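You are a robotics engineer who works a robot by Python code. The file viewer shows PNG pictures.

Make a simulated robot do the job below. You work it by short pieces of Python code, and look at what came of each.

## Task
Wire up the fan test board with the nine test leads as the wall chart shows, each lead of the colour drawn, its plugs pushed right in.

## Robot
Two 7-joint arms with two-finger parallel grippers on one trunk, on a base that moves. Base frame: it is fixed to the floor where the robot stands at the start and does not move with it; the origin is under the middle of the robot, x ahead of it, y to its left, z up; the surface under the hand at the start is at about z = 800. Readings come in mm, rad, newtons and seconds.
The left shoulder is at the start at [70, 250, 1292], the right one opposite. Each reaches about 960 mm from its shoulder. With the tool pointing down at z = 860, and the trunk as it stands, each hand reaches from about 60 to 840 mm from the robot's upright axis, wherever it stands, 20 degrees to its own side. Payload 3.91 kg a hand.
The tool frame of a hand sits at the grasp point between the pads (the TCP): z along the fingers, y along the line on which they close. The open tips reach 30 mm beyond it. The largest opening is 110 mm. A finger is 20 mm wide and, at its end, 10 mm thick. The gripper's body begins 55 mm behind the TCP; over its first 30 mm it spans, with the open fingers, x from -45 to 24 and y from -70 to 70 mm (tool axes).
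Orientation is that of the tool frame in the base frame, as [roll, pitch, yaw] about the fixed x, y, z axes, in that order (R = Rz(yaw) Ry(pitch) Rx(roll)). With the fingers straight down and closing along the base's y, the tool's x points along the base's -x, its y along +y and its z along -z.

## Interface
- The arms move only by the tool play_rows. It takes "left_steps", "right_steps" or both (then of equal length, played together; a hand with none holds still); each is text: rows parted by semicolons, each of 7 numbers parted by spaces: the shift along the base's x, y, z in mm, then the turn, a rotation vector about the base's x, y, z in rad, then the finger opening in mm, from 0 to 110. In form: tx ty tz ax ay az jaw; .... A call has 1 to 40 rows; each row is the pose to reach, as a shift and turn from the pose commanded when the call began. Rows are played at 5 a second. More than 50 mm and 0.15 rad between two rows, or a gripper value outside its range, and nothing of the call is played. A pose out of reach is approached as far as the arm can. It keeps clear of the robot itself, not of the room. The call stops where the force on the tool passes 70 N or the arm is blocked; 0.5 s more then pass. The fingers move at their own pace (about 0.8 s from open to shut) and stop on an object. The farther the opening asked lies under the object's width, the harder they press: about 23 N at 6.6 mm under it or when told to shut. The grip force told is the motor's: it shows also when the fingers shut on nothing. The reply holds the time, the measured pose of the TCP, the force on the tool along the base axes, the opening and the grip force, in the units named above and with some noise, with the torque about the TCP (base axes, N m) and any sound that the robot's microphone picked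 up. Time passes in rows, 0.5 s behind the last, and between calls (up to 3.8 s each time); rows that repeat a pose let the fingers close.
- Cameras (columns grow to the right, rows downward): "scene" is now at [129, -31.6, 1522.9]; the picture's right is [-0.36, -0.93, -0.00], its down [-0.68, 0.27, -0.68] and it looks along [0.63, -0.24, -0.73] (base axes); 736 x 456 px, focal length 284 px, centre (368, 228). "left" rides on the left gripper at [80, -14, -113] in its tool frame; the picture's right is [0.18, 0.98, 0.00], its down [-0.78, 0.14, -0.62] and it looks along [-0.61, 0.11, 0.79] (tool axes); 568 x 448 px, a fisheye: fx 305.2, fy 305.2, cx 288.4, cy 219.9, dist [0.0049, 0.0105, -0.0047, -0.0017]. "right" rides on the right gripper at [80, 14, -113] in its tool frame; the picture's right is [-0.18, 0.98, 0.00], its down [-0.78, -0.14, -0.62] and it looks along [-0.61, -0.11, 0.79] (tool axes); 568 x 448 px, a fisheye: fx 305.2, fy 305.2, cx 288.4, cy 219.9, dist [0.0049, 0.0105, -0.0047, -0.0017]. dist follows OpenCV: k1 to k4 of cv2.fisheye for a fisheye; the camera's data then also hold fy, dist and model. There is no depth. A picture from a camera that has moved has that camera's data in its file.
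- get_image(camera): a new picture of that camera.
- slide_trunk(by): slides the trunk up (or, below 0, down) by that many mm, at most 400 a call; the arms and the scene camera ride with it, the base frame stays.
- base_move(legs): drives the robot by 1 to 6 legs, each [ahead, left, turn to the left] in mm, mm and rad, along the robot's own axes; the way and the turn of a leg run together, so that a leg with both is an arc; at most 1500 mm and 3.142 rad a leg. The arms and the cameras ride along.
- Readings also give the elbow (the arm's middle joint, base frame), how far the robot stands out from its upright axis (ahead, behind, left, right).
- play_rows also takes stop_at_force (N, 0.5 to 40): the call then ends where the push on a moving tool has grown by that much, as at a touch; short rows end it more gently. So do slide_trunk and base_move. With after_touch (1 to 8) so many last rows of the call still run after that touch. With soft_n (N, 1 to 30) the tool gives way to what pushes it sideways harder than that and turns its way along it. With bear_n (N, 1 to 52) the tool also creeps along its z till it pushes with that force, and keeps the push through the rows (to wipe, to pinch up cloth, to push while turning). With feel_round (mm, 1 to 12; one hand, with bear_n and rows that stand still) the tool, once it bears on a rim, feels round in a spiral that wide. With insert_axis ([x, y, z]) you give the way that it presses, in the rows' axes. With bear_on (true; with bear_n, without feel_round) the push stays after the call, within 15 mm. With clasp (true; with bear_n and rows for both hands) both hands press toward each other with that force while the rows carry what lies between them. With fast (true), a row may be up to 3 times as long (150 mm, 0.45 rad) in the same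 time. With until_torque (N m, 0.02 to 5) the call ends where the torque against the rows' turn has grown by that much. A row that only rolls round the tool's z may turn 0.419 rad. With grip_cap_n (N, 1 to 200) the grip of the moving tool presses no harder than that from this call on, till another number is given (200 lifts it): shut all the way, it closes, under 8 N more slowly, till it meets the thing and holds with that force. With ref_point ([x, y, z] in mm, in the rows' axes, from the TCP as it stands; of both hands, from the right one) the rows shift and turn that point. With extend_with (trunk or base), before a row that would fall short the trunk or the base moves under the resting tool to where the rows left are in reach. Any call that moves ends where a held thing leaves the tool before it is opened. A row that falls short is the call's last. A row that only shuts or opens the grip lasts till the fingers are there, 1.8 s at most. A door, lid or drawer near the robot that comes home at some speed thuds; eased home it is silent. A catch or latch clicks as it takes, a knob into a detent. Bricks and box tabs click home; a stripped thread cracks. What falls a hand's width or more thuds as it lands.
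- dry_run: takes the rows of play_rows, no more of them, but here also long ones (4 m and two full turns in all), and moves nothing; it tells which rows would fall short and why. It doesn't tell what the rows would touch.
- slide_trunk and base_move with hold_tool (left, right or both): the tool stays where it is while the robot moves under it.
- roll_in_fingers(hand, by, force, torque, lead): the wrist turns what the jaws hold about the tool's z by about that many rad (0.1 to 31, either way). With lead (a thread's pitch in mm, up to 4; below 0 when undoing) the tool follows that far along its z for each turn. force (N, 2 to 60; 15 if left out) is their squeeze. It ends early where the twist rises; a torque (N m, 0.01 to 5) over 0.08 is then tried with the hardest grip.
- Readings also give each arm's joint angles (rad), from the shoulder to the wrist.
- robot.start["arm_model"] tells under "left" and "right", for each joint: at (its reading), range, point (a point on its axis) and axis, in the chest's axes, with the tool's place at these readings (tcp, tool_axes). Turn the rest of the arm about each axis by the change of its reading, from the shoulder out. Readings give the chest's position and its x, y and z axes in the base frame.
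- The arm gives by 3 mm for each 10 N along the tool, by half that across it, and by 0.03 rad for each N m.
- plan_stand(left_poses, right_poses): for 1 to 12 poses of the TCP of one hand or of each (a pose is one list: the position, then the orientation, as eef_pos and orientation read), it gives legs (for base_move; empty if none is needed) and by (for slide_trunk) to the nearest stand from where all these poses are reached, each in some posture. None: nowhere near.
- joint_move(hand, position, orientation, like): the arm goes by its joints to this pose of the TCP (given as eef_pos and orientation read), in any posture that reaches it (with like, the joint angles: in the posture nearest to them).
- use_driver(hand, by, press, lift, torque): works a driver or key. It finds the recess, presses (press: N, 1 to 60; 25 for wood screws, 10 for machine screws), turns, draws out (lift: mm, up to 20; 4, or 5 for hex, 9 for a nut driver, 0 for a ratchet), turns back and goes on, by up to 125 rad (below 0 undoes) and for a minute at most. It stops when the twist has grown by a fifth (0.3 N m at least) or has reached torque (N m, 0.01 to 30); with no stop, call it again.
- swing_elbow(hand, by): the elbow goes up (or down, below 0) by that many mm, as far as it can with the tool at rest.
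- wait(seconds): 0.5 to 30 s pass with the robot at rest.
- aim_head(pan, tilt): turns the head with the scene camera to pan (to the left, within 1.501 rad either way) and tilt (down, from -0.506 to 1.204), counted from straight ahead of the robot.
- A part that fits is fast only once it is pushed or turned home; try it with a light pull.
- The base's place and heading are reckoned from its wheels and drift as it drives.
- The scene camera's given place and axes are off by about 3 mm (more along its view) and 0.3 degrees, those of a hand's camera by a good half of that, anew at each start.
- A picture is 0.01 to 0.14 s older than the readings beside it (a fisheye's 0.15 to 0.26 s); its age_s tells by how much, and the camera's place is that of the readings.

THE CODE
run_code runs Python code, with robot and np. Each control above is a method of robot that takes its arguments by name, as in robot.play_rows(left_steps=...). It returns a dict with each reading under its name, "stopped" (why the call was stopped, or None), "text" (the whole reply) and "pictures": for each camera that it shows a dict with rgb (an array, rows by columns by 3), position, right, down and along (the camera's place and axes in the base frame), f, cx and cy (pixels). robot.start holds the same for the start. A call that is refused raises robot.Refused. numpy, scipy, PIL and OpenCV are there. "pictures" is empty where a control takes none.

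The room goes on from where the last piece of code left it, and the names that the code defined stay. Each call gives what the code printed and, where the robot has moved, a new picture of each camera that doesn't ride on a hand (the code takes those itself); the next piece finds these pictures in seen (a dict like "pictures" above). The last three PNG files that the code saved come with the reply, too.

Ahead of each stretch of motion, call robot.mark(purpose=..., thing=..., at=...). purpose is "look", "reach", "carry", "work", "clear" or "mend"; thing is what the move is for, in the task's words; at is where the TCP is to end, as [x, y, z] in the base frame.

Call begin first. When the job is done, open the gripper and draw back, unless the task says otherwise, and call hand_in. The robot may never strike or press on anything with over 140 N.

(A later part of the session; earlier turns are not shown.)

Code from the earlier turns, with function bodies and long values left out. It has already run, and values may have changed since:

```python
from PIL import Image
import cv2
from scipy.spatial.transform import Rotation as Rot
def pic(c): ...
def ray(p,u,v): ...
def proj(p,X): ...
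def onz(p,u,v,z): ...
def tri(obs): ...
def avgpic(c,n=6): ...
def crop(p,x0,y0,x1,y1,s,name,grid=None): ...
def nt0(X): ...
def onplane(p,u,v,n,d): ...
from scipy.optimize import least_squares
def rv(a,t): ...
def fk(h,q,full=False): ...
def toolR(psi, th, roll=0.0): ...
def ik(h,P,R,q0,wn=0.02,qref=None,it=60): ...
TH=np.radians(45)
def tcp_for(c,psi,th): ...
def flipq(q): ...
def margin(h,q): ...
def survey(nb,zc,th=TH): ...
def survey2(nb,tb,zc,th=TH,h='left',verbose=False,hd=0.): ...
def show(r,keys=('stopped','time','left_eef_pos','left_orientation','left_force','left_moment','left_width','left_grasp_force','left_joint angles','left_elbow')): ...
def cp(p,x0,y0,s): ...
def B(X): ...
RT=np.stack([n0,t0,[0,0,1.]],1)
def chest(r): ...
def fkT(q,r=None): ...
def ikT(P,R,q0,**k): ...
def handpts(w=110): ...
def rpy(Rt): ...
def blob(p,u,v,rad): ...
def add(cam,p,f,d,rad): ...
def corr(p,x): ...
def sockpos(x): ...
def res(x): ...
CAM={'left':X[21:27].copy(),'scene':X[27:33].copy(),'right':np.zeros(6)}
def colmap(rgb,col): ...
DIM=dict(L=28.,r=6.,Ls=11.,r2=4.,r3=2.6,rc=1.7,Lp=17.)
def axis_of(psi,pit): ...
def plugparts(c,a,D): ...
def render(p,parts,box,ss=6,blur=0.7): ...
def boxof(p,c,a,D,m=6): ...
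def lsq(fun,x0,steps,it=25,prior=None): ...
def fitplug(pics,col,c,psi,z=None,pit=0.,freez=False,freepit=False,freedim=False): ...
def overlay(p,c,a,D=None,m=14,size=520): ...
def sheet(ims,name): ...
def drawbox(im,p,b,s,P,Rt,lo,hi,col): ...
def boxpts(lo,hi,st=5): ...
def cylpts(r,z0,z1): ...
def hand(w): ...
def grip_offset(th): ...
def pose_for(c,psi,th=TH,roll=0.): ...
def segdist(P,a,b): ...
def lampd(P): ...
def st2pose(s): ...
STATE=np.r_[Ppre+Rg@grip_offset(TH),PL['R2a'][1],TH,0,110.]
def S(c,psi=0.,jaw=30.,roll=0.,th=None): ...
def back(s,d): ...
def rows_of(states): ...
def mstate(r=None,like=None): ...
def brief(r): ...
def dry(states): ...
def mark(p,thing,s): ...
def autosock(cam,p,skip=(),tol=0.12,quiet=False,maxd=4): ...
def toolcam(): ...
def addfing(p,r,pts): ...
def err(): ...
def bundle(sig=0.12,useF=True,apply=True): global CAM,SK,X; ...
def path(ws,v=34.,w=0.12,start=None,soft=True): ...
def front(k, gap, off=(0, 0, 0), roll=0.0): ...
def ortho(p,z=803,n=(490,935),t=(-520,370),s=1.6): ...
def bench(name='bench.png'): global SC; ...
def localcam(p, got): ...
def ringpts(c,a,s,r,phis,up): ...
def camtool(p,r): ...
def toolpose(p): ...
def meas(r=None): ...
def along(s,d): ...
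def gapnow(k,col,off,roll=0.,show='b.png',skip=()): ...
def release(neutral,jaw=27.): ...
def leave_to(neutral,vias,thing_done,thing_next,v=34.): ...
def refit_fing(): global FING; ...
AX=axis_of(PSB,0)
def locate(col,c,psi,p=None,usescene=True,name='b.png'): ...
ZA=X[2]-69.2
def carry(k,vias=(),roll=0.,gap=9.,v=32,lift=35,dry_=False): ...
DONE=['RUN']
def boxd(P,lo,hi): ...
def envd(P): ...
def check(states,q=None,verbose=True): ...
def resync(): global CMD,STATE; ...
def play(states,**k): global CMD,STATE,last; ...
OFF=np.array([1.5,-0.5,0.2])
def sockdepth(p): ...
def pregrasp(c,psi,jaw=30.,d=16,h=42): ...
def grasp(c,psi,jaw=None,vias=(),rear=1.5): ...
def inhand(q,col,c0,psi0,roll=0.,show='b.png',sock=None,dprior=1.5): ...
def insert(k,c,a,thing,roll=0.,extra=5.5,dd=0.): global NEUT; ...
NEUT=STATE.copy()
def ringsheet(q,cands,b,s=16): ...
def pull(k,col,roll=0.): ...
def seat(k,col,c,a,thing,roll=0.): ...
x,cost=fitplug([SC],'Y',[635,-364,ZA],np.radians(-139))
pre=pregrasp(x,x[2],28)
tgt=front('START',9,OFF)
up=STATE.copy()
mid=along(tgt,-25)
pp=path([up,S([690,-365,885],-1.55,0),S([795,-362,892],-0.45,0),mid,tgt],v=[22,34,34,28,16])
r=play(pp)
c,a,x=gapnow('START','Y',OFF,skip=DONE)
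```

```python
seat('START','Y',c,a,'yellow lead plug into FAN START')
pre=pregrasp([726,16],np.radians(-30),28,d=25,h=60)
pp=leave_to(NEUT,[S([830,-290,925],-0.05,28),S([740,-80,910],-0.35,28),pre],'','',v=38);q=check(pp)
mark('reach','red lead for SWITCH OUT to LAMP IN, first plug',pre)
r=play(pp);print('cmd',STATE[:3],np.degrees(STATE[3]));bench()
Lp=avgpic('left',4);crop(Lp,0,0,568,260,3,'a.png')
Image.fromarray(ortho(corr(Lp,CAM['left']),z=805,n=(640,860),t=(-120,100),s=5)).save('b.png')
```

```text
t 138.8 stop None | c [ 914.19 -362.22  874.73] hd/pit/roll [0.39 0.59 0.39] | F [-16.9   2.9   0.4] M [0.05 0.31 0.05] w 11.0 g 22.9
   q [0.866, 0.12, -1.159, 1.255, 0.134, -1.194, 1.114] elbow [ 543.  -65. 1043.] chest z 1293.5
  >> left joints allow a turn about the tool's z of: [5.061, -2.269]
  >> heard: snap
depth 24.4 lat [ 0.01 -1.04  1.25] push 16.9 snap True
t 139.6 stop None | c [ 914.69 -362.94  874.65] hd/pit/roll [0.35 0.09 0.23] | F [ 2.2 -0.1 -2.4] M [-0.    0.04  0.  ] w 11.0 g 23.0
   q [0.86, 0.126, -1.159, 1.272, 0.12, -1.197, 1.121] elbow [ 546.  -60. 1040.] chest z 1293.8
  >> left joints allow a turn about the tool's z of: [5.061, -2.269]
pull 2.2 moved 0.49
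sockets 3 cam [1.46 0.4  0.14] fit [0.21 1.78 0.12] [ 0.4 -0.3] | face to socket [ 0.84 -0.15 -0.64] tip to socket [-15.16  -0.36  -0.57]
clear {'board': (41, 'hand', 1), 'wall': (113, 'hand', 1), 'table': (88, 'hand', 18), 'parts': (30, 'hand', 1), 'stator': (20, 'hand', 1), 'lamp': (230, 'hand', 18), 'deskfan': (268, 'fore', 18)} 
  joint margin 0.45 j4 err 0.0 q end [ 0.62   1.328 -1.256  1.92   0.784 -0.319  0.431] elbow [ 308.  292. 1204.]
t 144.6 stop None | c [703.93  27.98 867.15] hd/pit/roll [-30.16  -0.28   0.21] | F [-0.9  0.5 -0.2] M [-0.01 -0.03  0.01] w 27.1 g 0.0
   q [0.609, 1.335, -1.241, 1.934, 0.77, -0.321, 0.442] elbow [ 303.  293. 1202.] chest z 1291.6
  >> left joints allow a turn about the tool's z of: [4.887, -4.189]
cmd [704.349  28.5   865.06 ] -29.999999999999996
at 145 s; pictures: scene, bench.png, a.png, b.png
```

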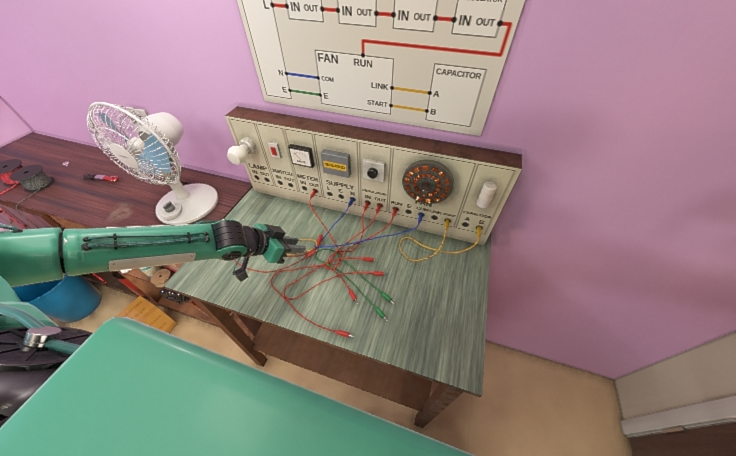

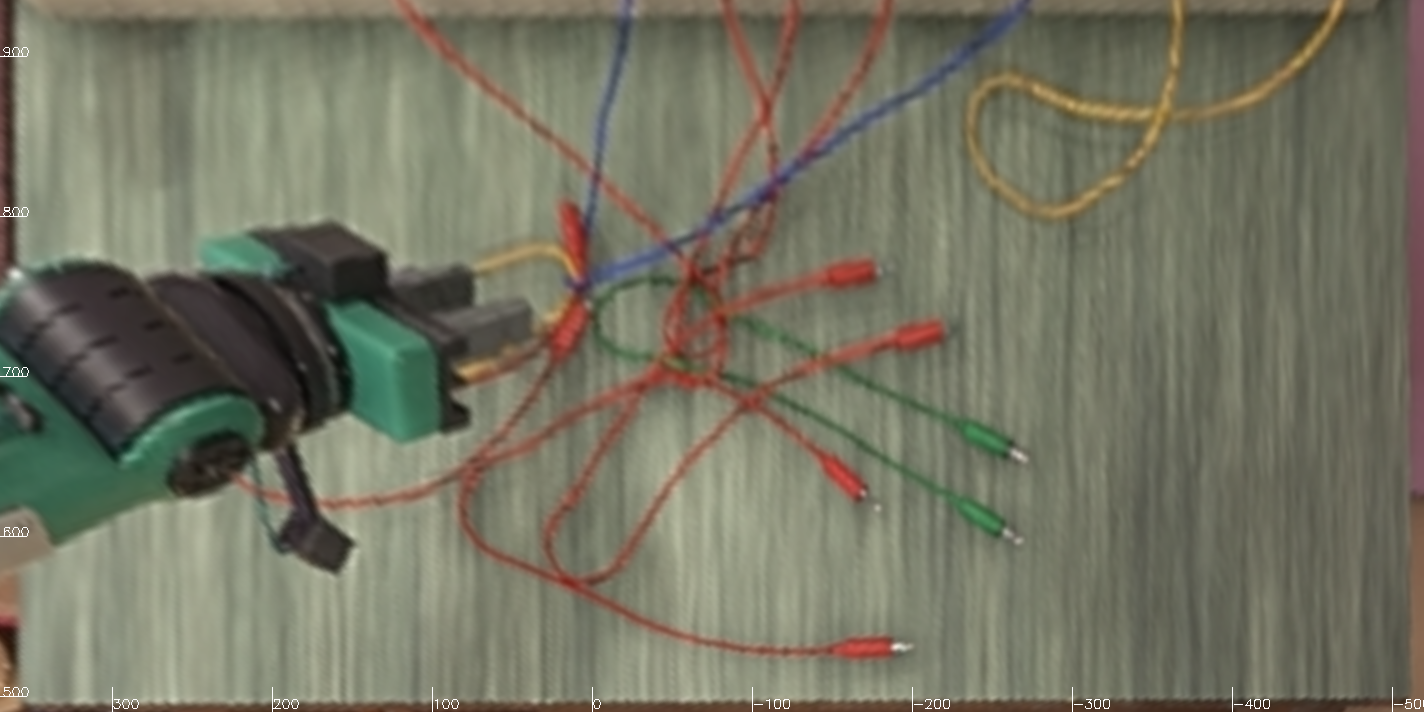

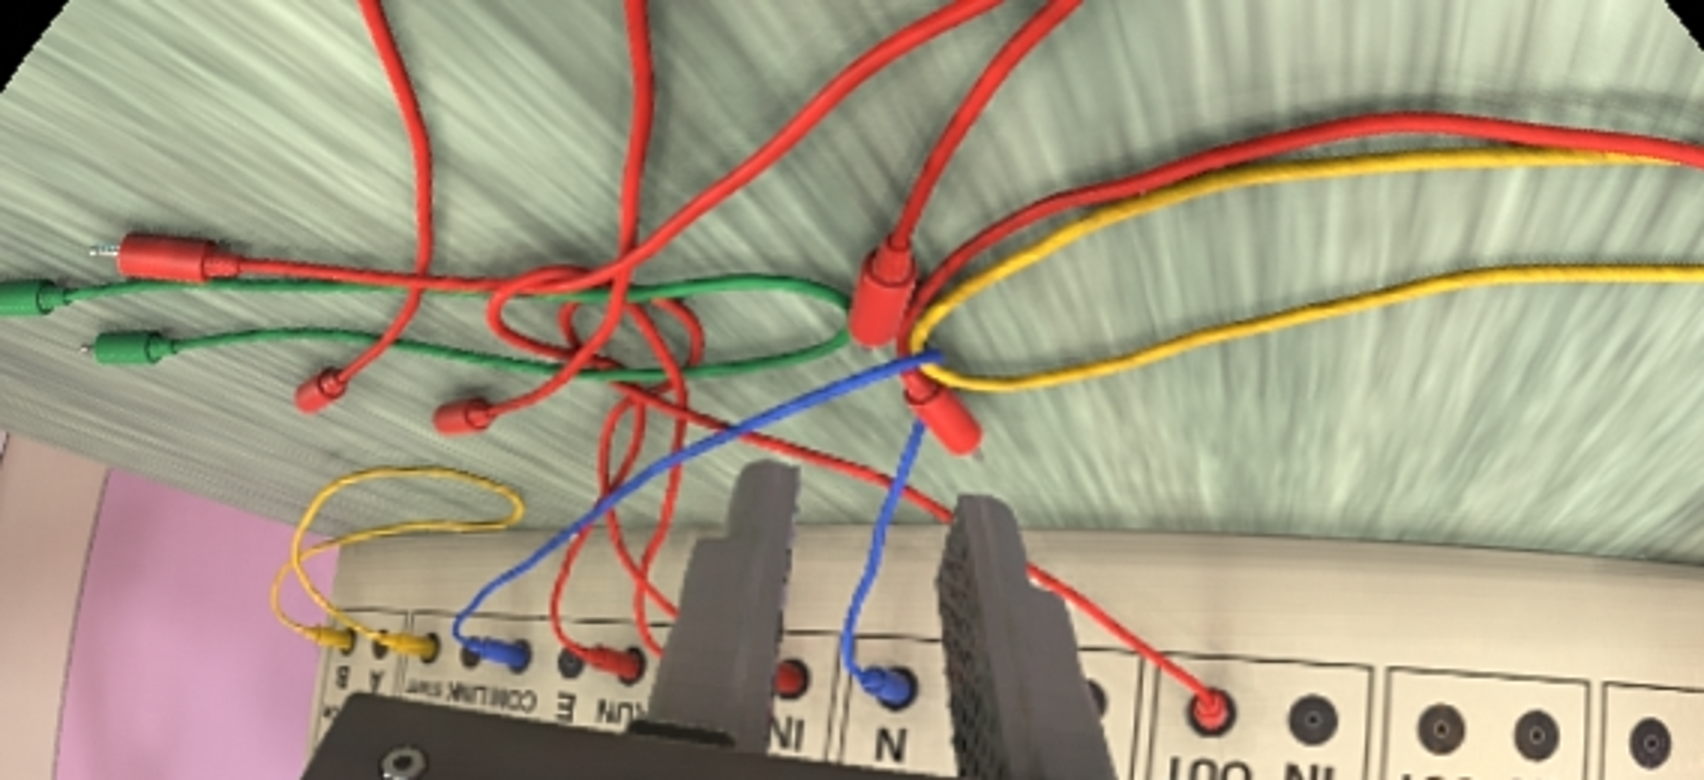

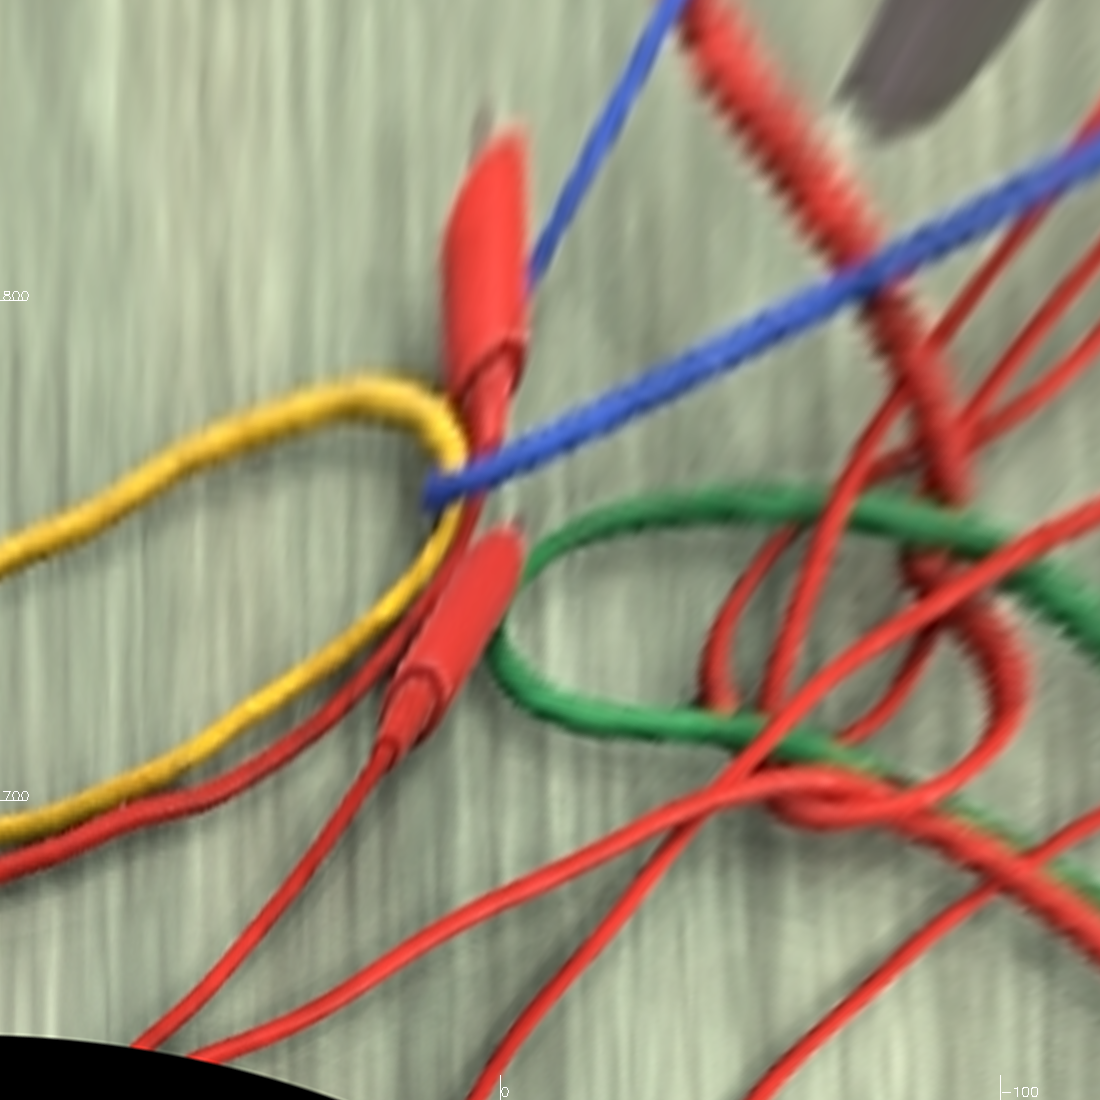

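```python
SC=corr(avgpic('scene',8),CAM['scene']);q=corr(Lp,CAM['left']);lp=cp(q,0,0,3)
b=np.array([295,228,345,275]);s=22
im=cv2.resize(SC['rgb'][b[1]:b[3],b[0]:b[2]],None,fx=s,fy=s,interpolation=cv2.INTER_CUBIC)
pts=dict(R1b_rear=(888,262),R1b_front=(874,325),R1a_rear=(925,398),R1a_front=(960,432),Y_a=(960,300),Y_b=(920,340),Y_c=(1000,385),G_tip=(848,322),G_b=(780,283),G_c=(780,362),Bhook=(930,356),Bn=(905,465),cable=(940,170))
for k,uv in pts.items():
    _,u,v=lp(*uv);o=[]
    for z in(802,806,810,815,820,825):
        Xp=onz(q,u,v,z);w=((proj(SC,Xp)-b[:2]+.5)*s).astype(int);o.append(w)
        cv2.circle(im,tuple(w.tolist()),3,(255,255,255) if z!=810 else (0,255,255),-1)
    cv2.putText(im,k,tuple((o[0]+[4,-4]).tolist()),0,0.45,(255,255,255),1)
    print(k,nt0(onz(q,u,v,802)).round(),nt0(onz(q,u,v,810)).round(),nt0(onz(q,u,v,820)).round())
Image.fromarray(im).save('a.png');crop(Lp,255,60,365,170,9,'b.png')
```

```text
R1b_rear [721.  16. 802.] [709.  22. 810.] [695.  29. 820.]
R1b_front [748.   1. 802.] [735.   8. 810.] [718.  16. 820.]
R1a_rear [794.  -1. 802.] [777.   6. 810.] [756.  14. 820.]
R1a_front [821.   1. 802.] [802.   8. 810.] [779.  16. 820.]
Y_a [740.  27. 802.] [727.  32. 810.] [711.  38. 820.]
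Y_b [758.  10. 802.] [744.  16. 810.] [726.  24. 820.]
Y_c [787.  24. 802.] [771.  29. 810.] [750.  35. 820.]
G_tip [746.  -5. 802.] [732.   2. 810.] [716.  11. 820.]
G_b [724. -13. 802.] [712.  -6. 810.] [697.   4. 820.]
G_c [764. -35. 802.] [749. -25. 810.] [731. -14. 820.]
Bhook [767.  10. 802.] [752.  16. 810.] [734.  23. 820.]
Bn [850. -29. 802.] [829. -20. 810.] [803.  -9. 820.]
cable [691.  38. 802.] [681.  42. 810.] [670.  47. 820.]
at 145 s; pictures: a.png, b.png
```

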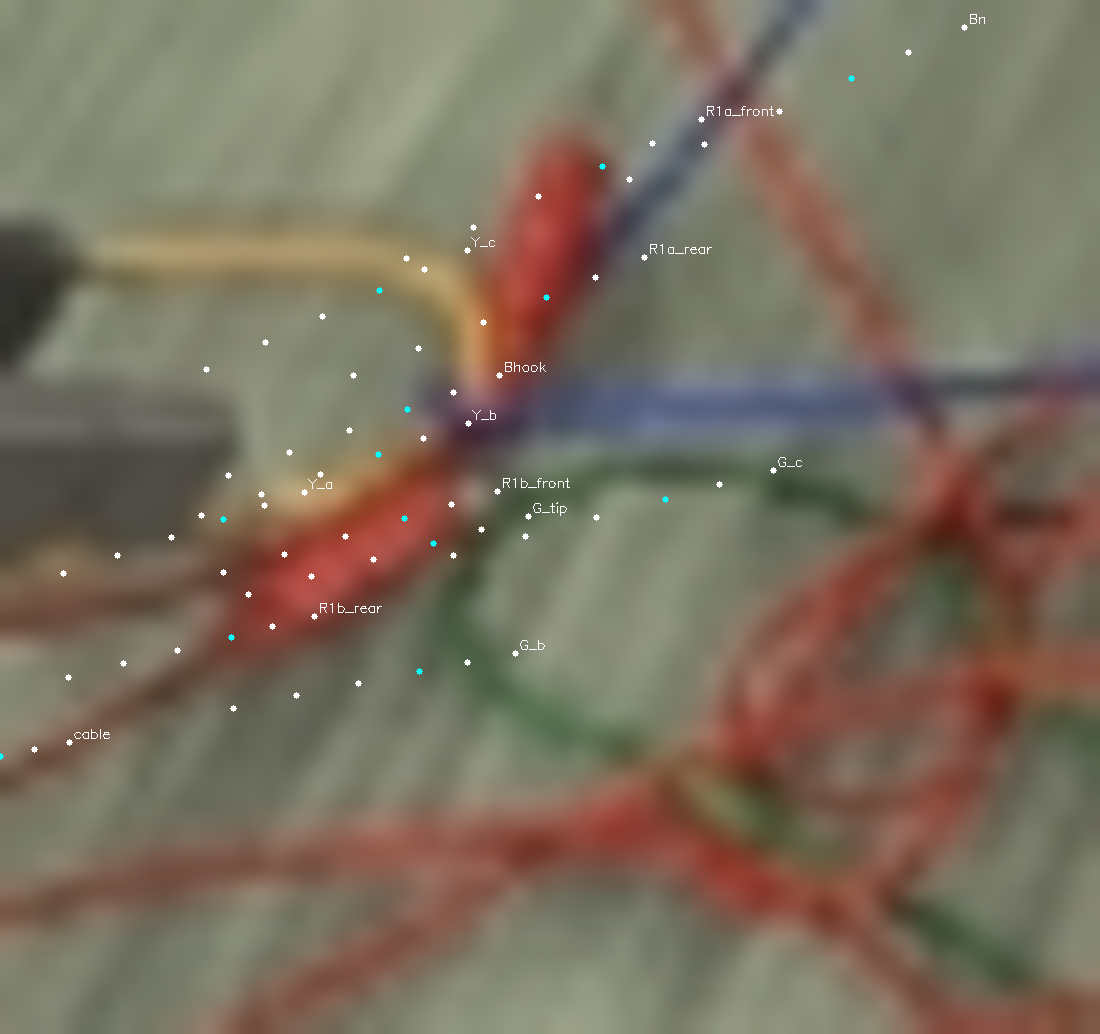

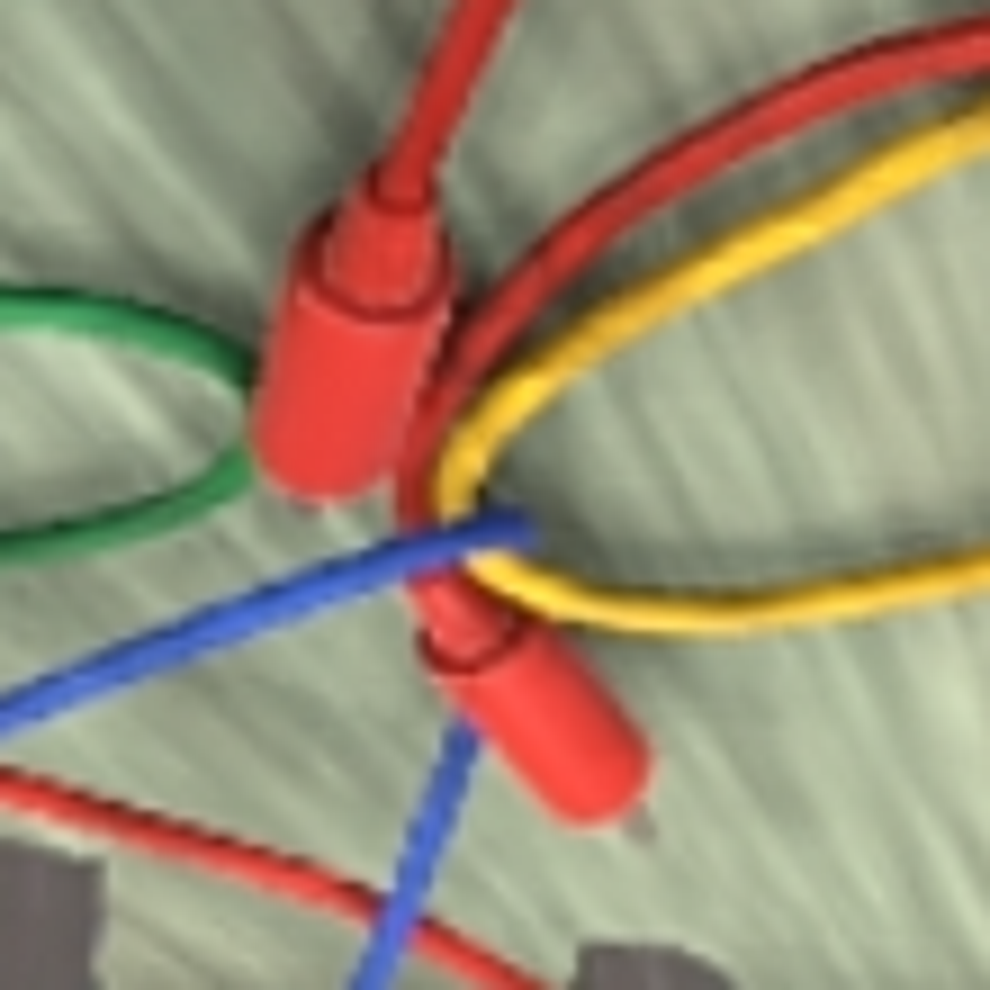

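```python
DIM['r']=6.1
x4,cost=fitplug([q,SC],'R',[785,9,812],0.1,freez=True,freepit=True);print(x4[:5],np.degrees(x4[[2,4]]),cost)
sheet([overlay(p,x4[[0,1,3]],axis_of(x4[2],x4[4]),m=14) for p in(q,SC)],'b.png');DIM['r']=5.8
```

```text
[785.815   9.149   0.032 811.954   0.049] [1.818 2.794] 0.1008607229379976
at 145 s; pictures: b.png
```

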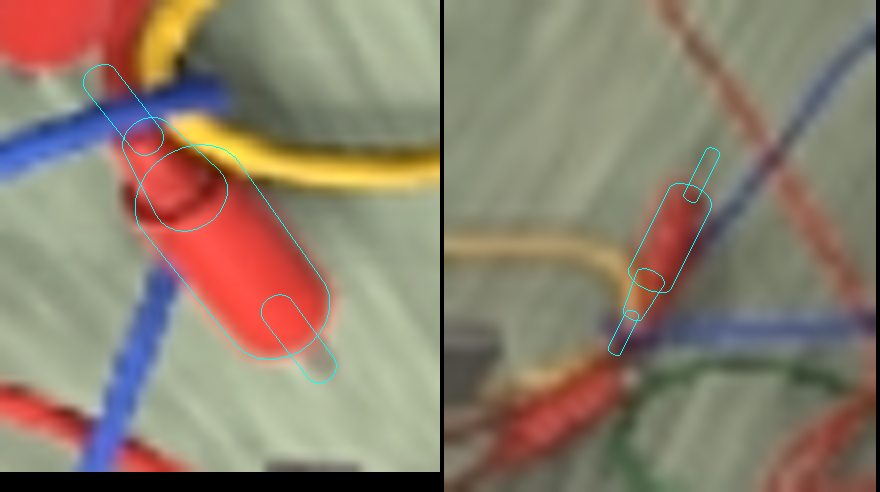

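```python
q_prev=q;SC_prev=SC
pre=S([770,8,850],np.radians(5),24)
mark('reach','red lead for SWITCH OUT to LAMP IN, first plug',pre)
r=play(path([pre],v=24))
Lp=avgpic('left',4);q,d,mx=localcam(Lp,autosock('left',Lp,quiet=True,skip=DONE));print(d,mx)
crop(Lp,230,40,370,180,7,'a.png')
DIM['r']=6.1
x4,cost=fitplug([q_prev,q,SC_prev],'R',[786,9,812],0.08,freez=True,freepit=True);print(x4[:5],np.degrees(x4[[2,4]]),cost)
sheet([overlay(p,x4[[0,1,3]],axis_of(x4[2],x4[4]),m=14,size=460) for p in(q_prev,q,SC_prev)],'b.png');DIM['r']=5.8
```

```text
t 146.8 stop None | c [770.42   6.48 851.05] hd/pit/roll [ 4.77 -0.08 -0.06] | F [-0.5 -0.2  0.8] M [0.01 0.01 0.03] w 24.6 g 0.0
   q [0.457, 1.004, -0.96, 1.894, 0.213, -0.937, 1.175] elbow [ 347.  237. 1092.] chest z 1292.3
  >> left joints allow a turn about the tool's z of: [5.061, -3.316]
[ 0.328 -0.137  0.244 -0.     0.     0.002] 0.0397307005339087
[785.735   9.328   0.091 811.959   0.067] [5.231 3.825] 0.11226120257759986
at 147 s; pictures: scene, a.png, b.png
```

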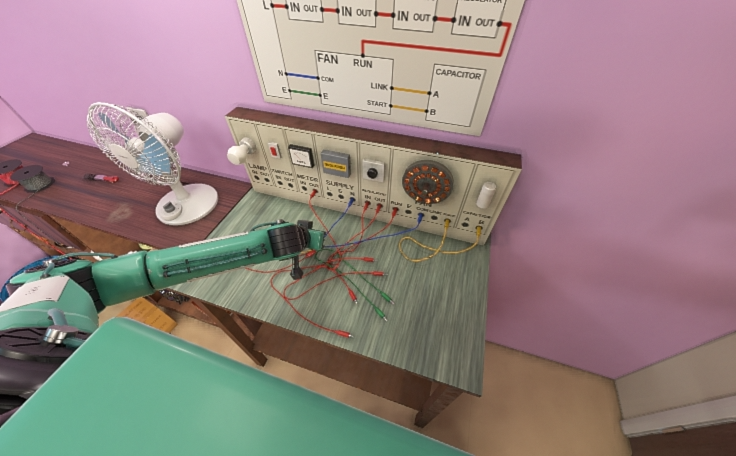

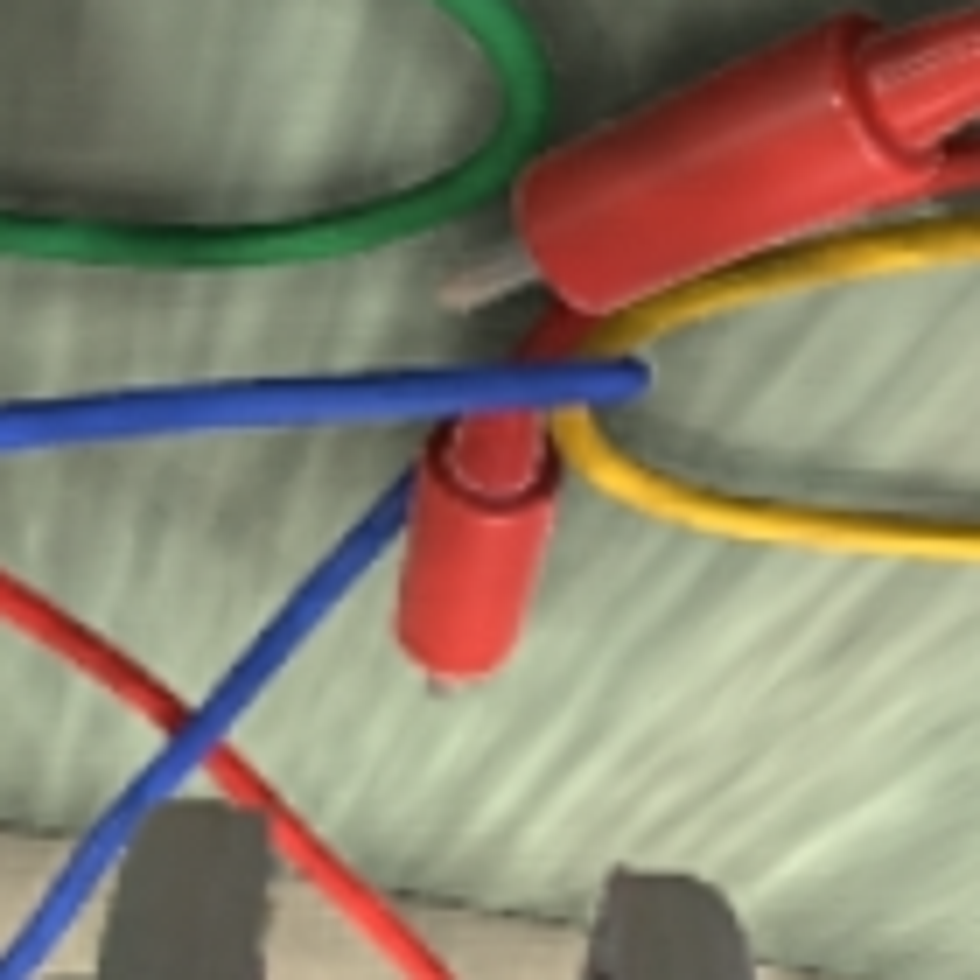

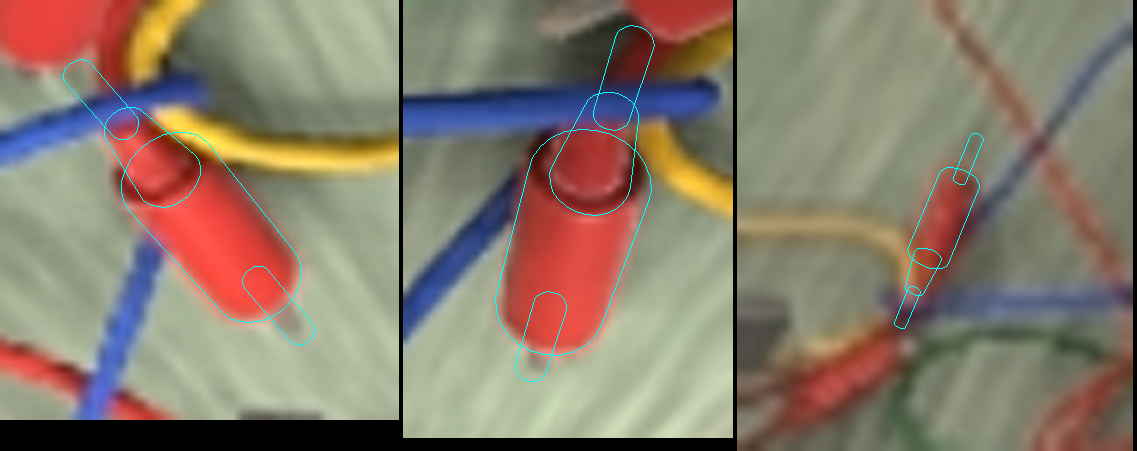

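```python
v1=cp(q_prev,255,60,9);v2=cp(q,230,40,7)
def fitends(obs,x0):
    def res(x):
        c=x[:3];a=axis_of(x[3],x[4]);o=[]
        for s,(p,u,v),w in obs: o+=list((proj(p,B(c+a*s))-[u,v])*w)
        return np.array(o)
    f=least_squares(res,x0,x_scale=[1,1,1,.03,.03]);return f.x,f.fun
xe,rs=fitends([(-13.75,v1(478,622),1),(13.75,v1(592,768),1),(29,v1(640,828),.5),(-13.75,v2(492,462),1),(13.75,v2(458,630),1),(29,v2(438,685),.5)],[786,9,812,.09,.07])
print(xe[:3],np.degrees(xe[3:]),rs)
ims=ringsheet(q_prev,[(xe[:3],xe[3],xe[4])],np.array([292,112,336,160]),14)+ringsheet(q,[(xe[:3],xe[3],xe[4])],np.array([276,88,320,146]),12)
sheet(ims,'a.png')
for k,o in dict(hook=[v1(530,525),v2(640,376)]).items(): print(k,nt0(tri(o)[0]),tri(o)[1])
```

```text
[784.141   9.029 811.896] [6.857 6.153] [-0.371  0.713  0.311  0.34   0.723  0.738  0.446 -0.224 -0.394 -1.224 -0.073  0.769]
hook [759.146  16.043 806.139] [0.1, 0.1]
at 147 s; pictures: a.png
```

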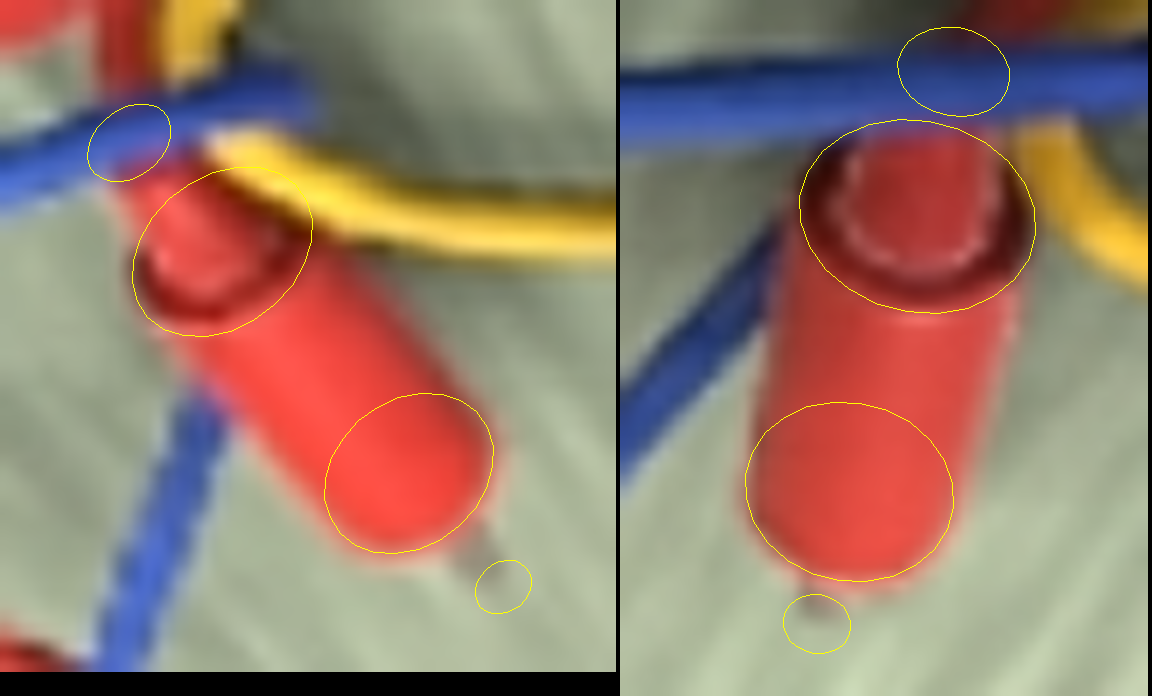

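```python
def pose_for(c,psi,th=TH,roll=0.):
    R=toolR(psi,th,roll);return np.array(c)-R@grip_offset(TH),R
def mstate(r=None,like=None):
    like=STATE if like is None else like
    P,R=meas(r);c=P+R@grip_offset(TH);M=R@toolR(0,TH).T
    e=Rot.from_matrix(rv([0,0,1],-like[3])@M).as_euler('xyz')
    return np.r_[c,like[3]+e[2],e[1],e[0]]
g=S([784.3,9.6,811.3],np.radians(6.8),21,th=TH+np.radians(7))
mid=g.copy();mid[:3]+=[-1,0,16]
cl=g.copy();cl[6]=0
r=play(path([mid,g],v=[20,8],soft=False)+[cl])
Lg=avgpic('left',4);crop(Lg,220,90,370,240,6,'a.png')
```

```text
t 148.6 stop None | c [783.08   8.33 812.44] hd/pit/roll [ 6.63 -6.84  0.05] | F [-0.1 -0.4  1. ] M [0.04 0.01 0.  ] w 11.0 g 23.1
   q [0.375, 0.92, -0.948, 1.78, -0.056, -0.848, 1.325] elbow [ 341.  217. 1063.] chest z 1294.0
  >> left joints allow a turn about the tool's z of: [5.411, -3.316]
at 149 s; pictures: scene, a.png
```

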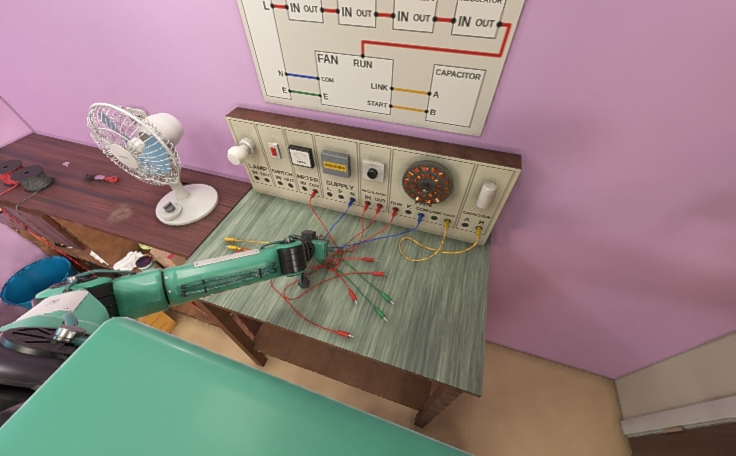

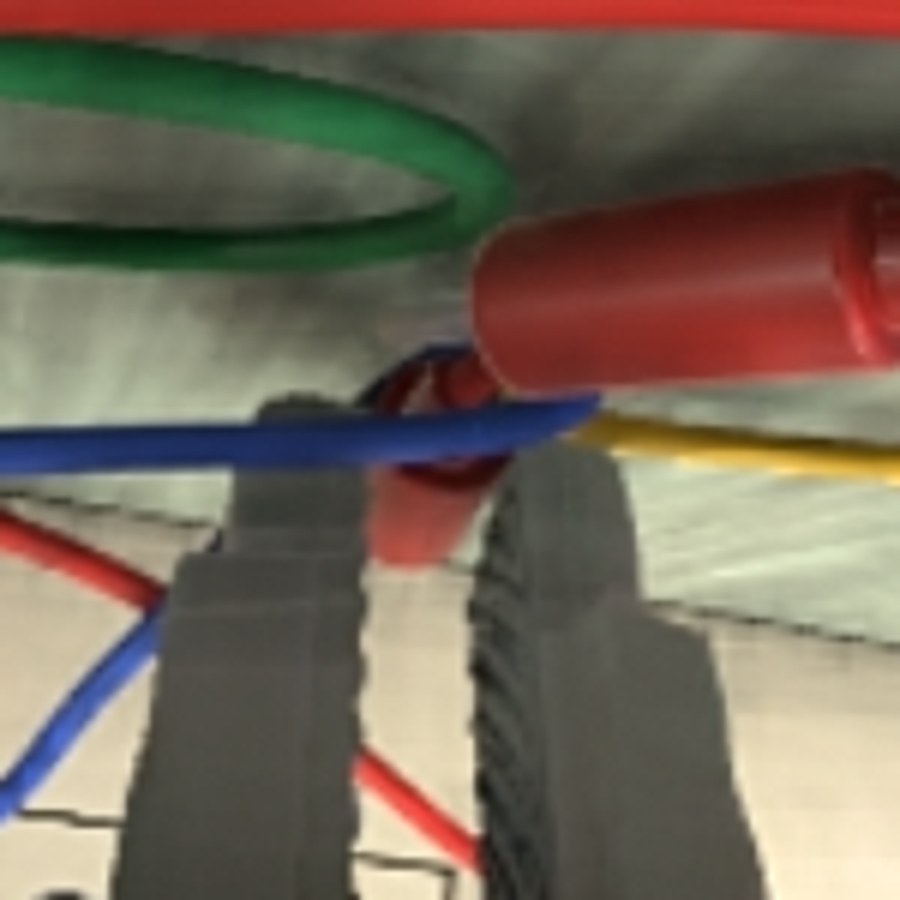

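```python
tgt=front('SW_OUT',9,OFF*[0.7,1,0])
mid=along(tgt,-22);mid[2]+=2;mid[1]-=6
pp=path([S([792,18,850],0.15,0,th=TH+0.06),S([820,95,880],0.15,0),mid,tgt],v=[14,16,16,12]);check(pp)
mark('carry','red lead plug to SWITCH OUT',tgt)
r=play(pp,stop_at_force=5);print('cmd',STATE[:3])
bench();crop(avgpic('left',3),0,0,568,300,2,'a.png')
if not r['stopped']: c,a,x=gapnow('SW_OUT','R',OFF*[0.7,1,0],skip=DONE)
```

```text
clear {'board': (67, 'hand', 18), 'wall': (139, 'hand', 18), 'table': (21, 'hand', 0), 'parts': (48, 'hand', 18), 'stator': (226, 'hand', 3), 'lamp': (48, 'hand', 18), 'deskfan': (162, 'wrist', 18)} 
  joint margin 0.69 j4 err 0.0 q end [ 0.749  1.044 -1.048  1.354  0.875 -0.547  0.499] elbow [ 388.  247. 1142.]
t 159.8 stop None | c [887.21 176.68 875.23] hd/pit/roll [ 0.38 -0.09  0.19] | F [0.8 0.2 0. ] M [-0.01 -0.01  0.02] w 11.0 g 23.7
   q [0.757, 1.065, -1.066, 1.375, 0.866, -0.539, 0.525] elbow [ 387.  247. 1147.] chest z 1291.7
  >> left joints allow a turn about the tool's z of: [5.061, -5.061]
cmd [888.297 176.153 874.26 ]
sockets 5 cam [-2.44 -0.94  0.58] fit [-0.07 -1.92 -1.86] [-0.4  2.1] | face to socket [26.15  1.61  0.4 ] tip to socket [10.16  1.63 -0.18]
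at 160 s; pictures: scene, bench.png, a.png, b.png
```

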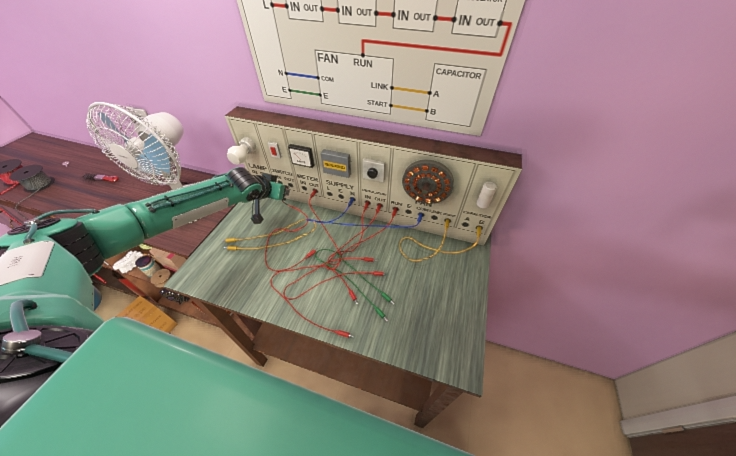

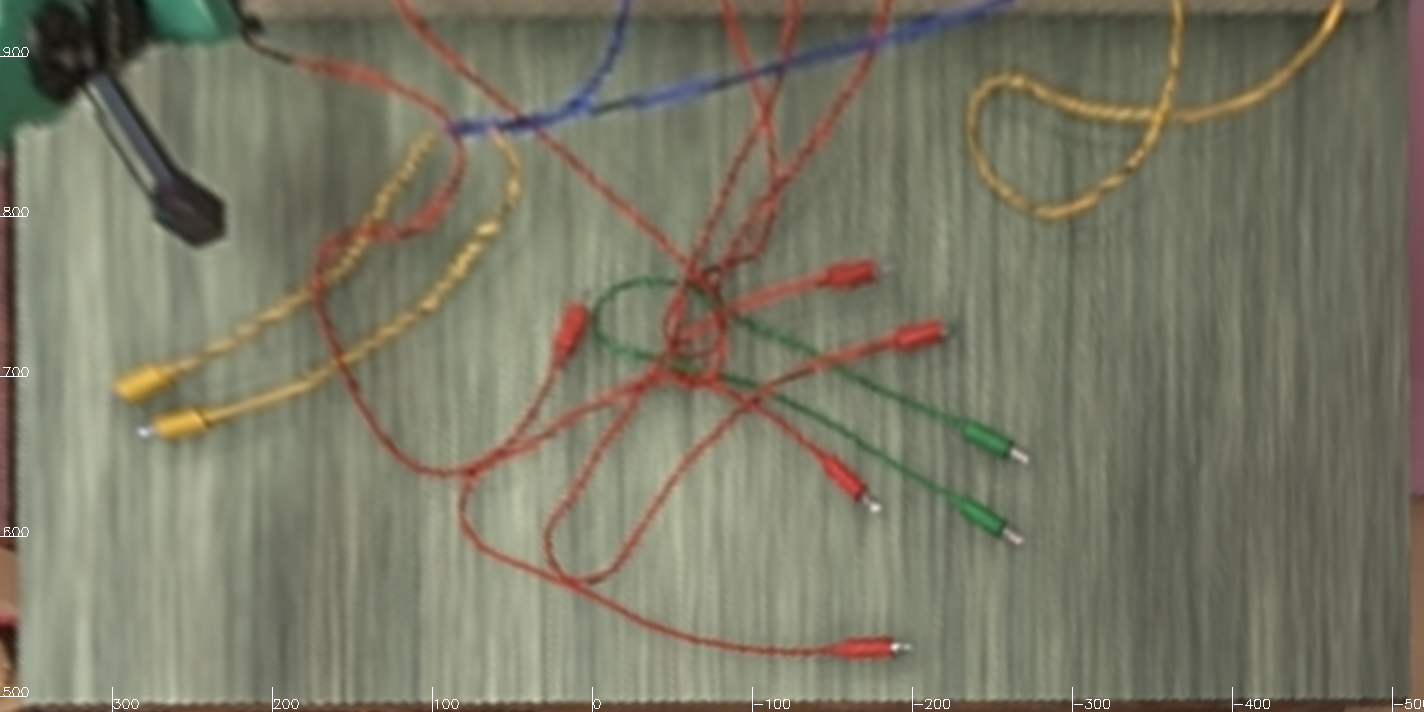

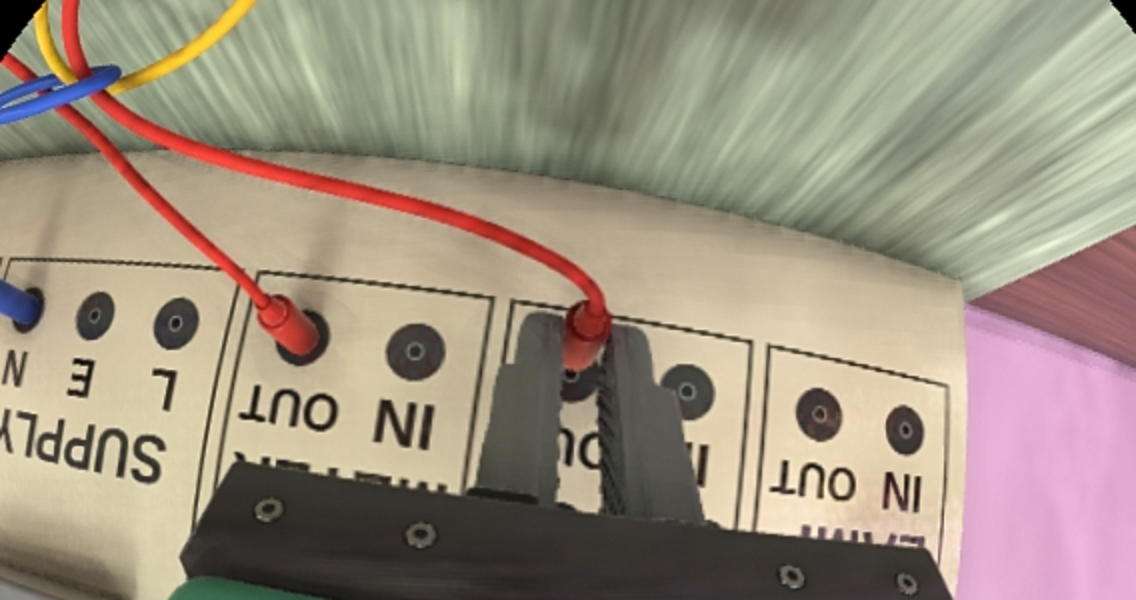

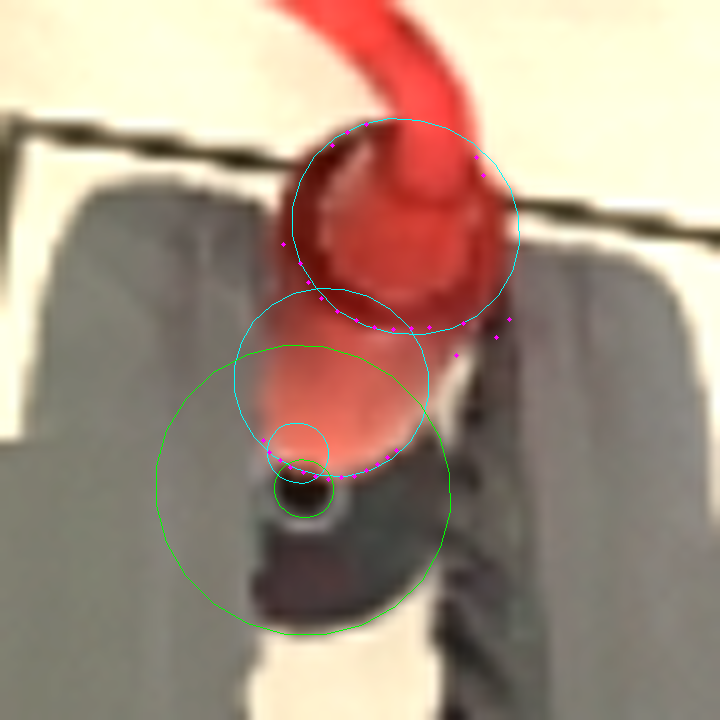

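```python
seat('SW_OUT','R',c,a,'red lead plug into SWITCH OUT')
bench()
x,cost=fitplug([SC],'R',[728,13,ZA+1],np.radians(-25));print(x[:2],np.degrees(x[2]),cost)
pre=pregrasp(x,x[2],24)
pp=leave_to(NEUT,[S([800,110,925],-0.15,26),S([725,40,890],-0.36,24),pre],'','');q_=check(pp)
mark('reach','red lead, second plug (for LAMP IN)',pre)
r=play(pp);print('cmd',STATE[:3],np.degrees(STATE[3]));SC_prev=SC;bench()
Lp=avgpic('left',4);crop(Lp,130,20,450,200,4,'a.png')
q=corr(Lp,CAM['left']);DIM['r']=6.1
x4,cost=fitplug([q,SC_prev],'R',[x[0],x[1],ZA+1],x[2],freez=True,freepit=True);print(x4[:5],np.degrees(x4[[2,4]]),cost)
sheet([overlay(p,x4[[0,1,3]],axis_of(x4[2],x4[4]),m=18) for p in(q,SC_prev)],'b.png');DIM['r']=5.8
```

```text
t 162.1 stop None | c [911.66 177.01 876.21] hd/pit/roll [0.32 0.65 0.07] | F [-15.2  -2.    1.3] M [-0.09  0.35 -0.03] w 11.0 g 22.9
   q [0.817, 0.998, -1.08, 1.265, 0.953, -0.557, 0.414] elbow [ 410.  235. 1141.] chest z 1292.6
  >> left joints allow a turn about the tool's z of: [5.061, -5.061]
  >> heard: snap
depth 26.2 lat [-0.01  1.67  0.32] push 15.2 snap True
t 162.9 stop None | c [912.25 177.5  875.01] hd/pit/roll [ 0.34 -0.24  0.14] | F [4.  0.3 0.1] M [-0.01 -0.06  0.  ] w 11.0 g 23.0
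   q [0.799, 1.011, -1.07, 1.288, 0.916, -0.541, 0.449] elbow [ 406.  234. 1139.] chest z 1291.7
  >> left joints allow a turn about the tool's z of: [5.061, -5.061]
pull 4.0 moved 0.6
sockets 6 cam [-1.7  -0.45  0.03] fit [ 0.02 -1.12 -1.76] [0.2 4.2] | face to socket [ 0.61 -0.14 -0.19] tip to socket [-15.35  -0.28  -1.35]
[728.996  11.618] -21.56901802719668 0.021068913695991617
clear {'board': (44, 'hand', 1), 'wall': (116, 'hand', 1), 'table': (70, 'hand', 14), 'parts': (24, 'hand', 1), 'stator': (305, 'hand', 7), 'lamp': (34, 'hand', 3), 'deskfan': (158, 'wrist', 2)} 
  joint margin 0.55 j4 err 0.0 q end [ 0.447  1.24  -1.071  1.93   0.476 -0.464  0.76 ] elbow [ 308.  282. 1163.]
t 166.4 stop None | c [712.86  16.06 846.8 ] hd/pit/roll [-21.55  -0.24   0.07] | F [ 0.2  0.1 -0.1] M [ 0.01 -0.01  0.  ] w 23.9 g 0.1
   q [0.429, 1.241, -1.059, 1.934, 0.454, -0.457, 0.773] elbow [ 304.  282. 1161.] chest z 1292.2
  >> left joints allow a turn about the tool's z of: [4.887, -4.014]
cmd [714.116  17.5   847.06 ] -21.56901802719668
[726.633  11.88   -0.394 805.419  -0.015] [-22.56   -0.847] 0.011031060194737324
at 166 s; pictures: scene, bench.png, a.png, b.png
```

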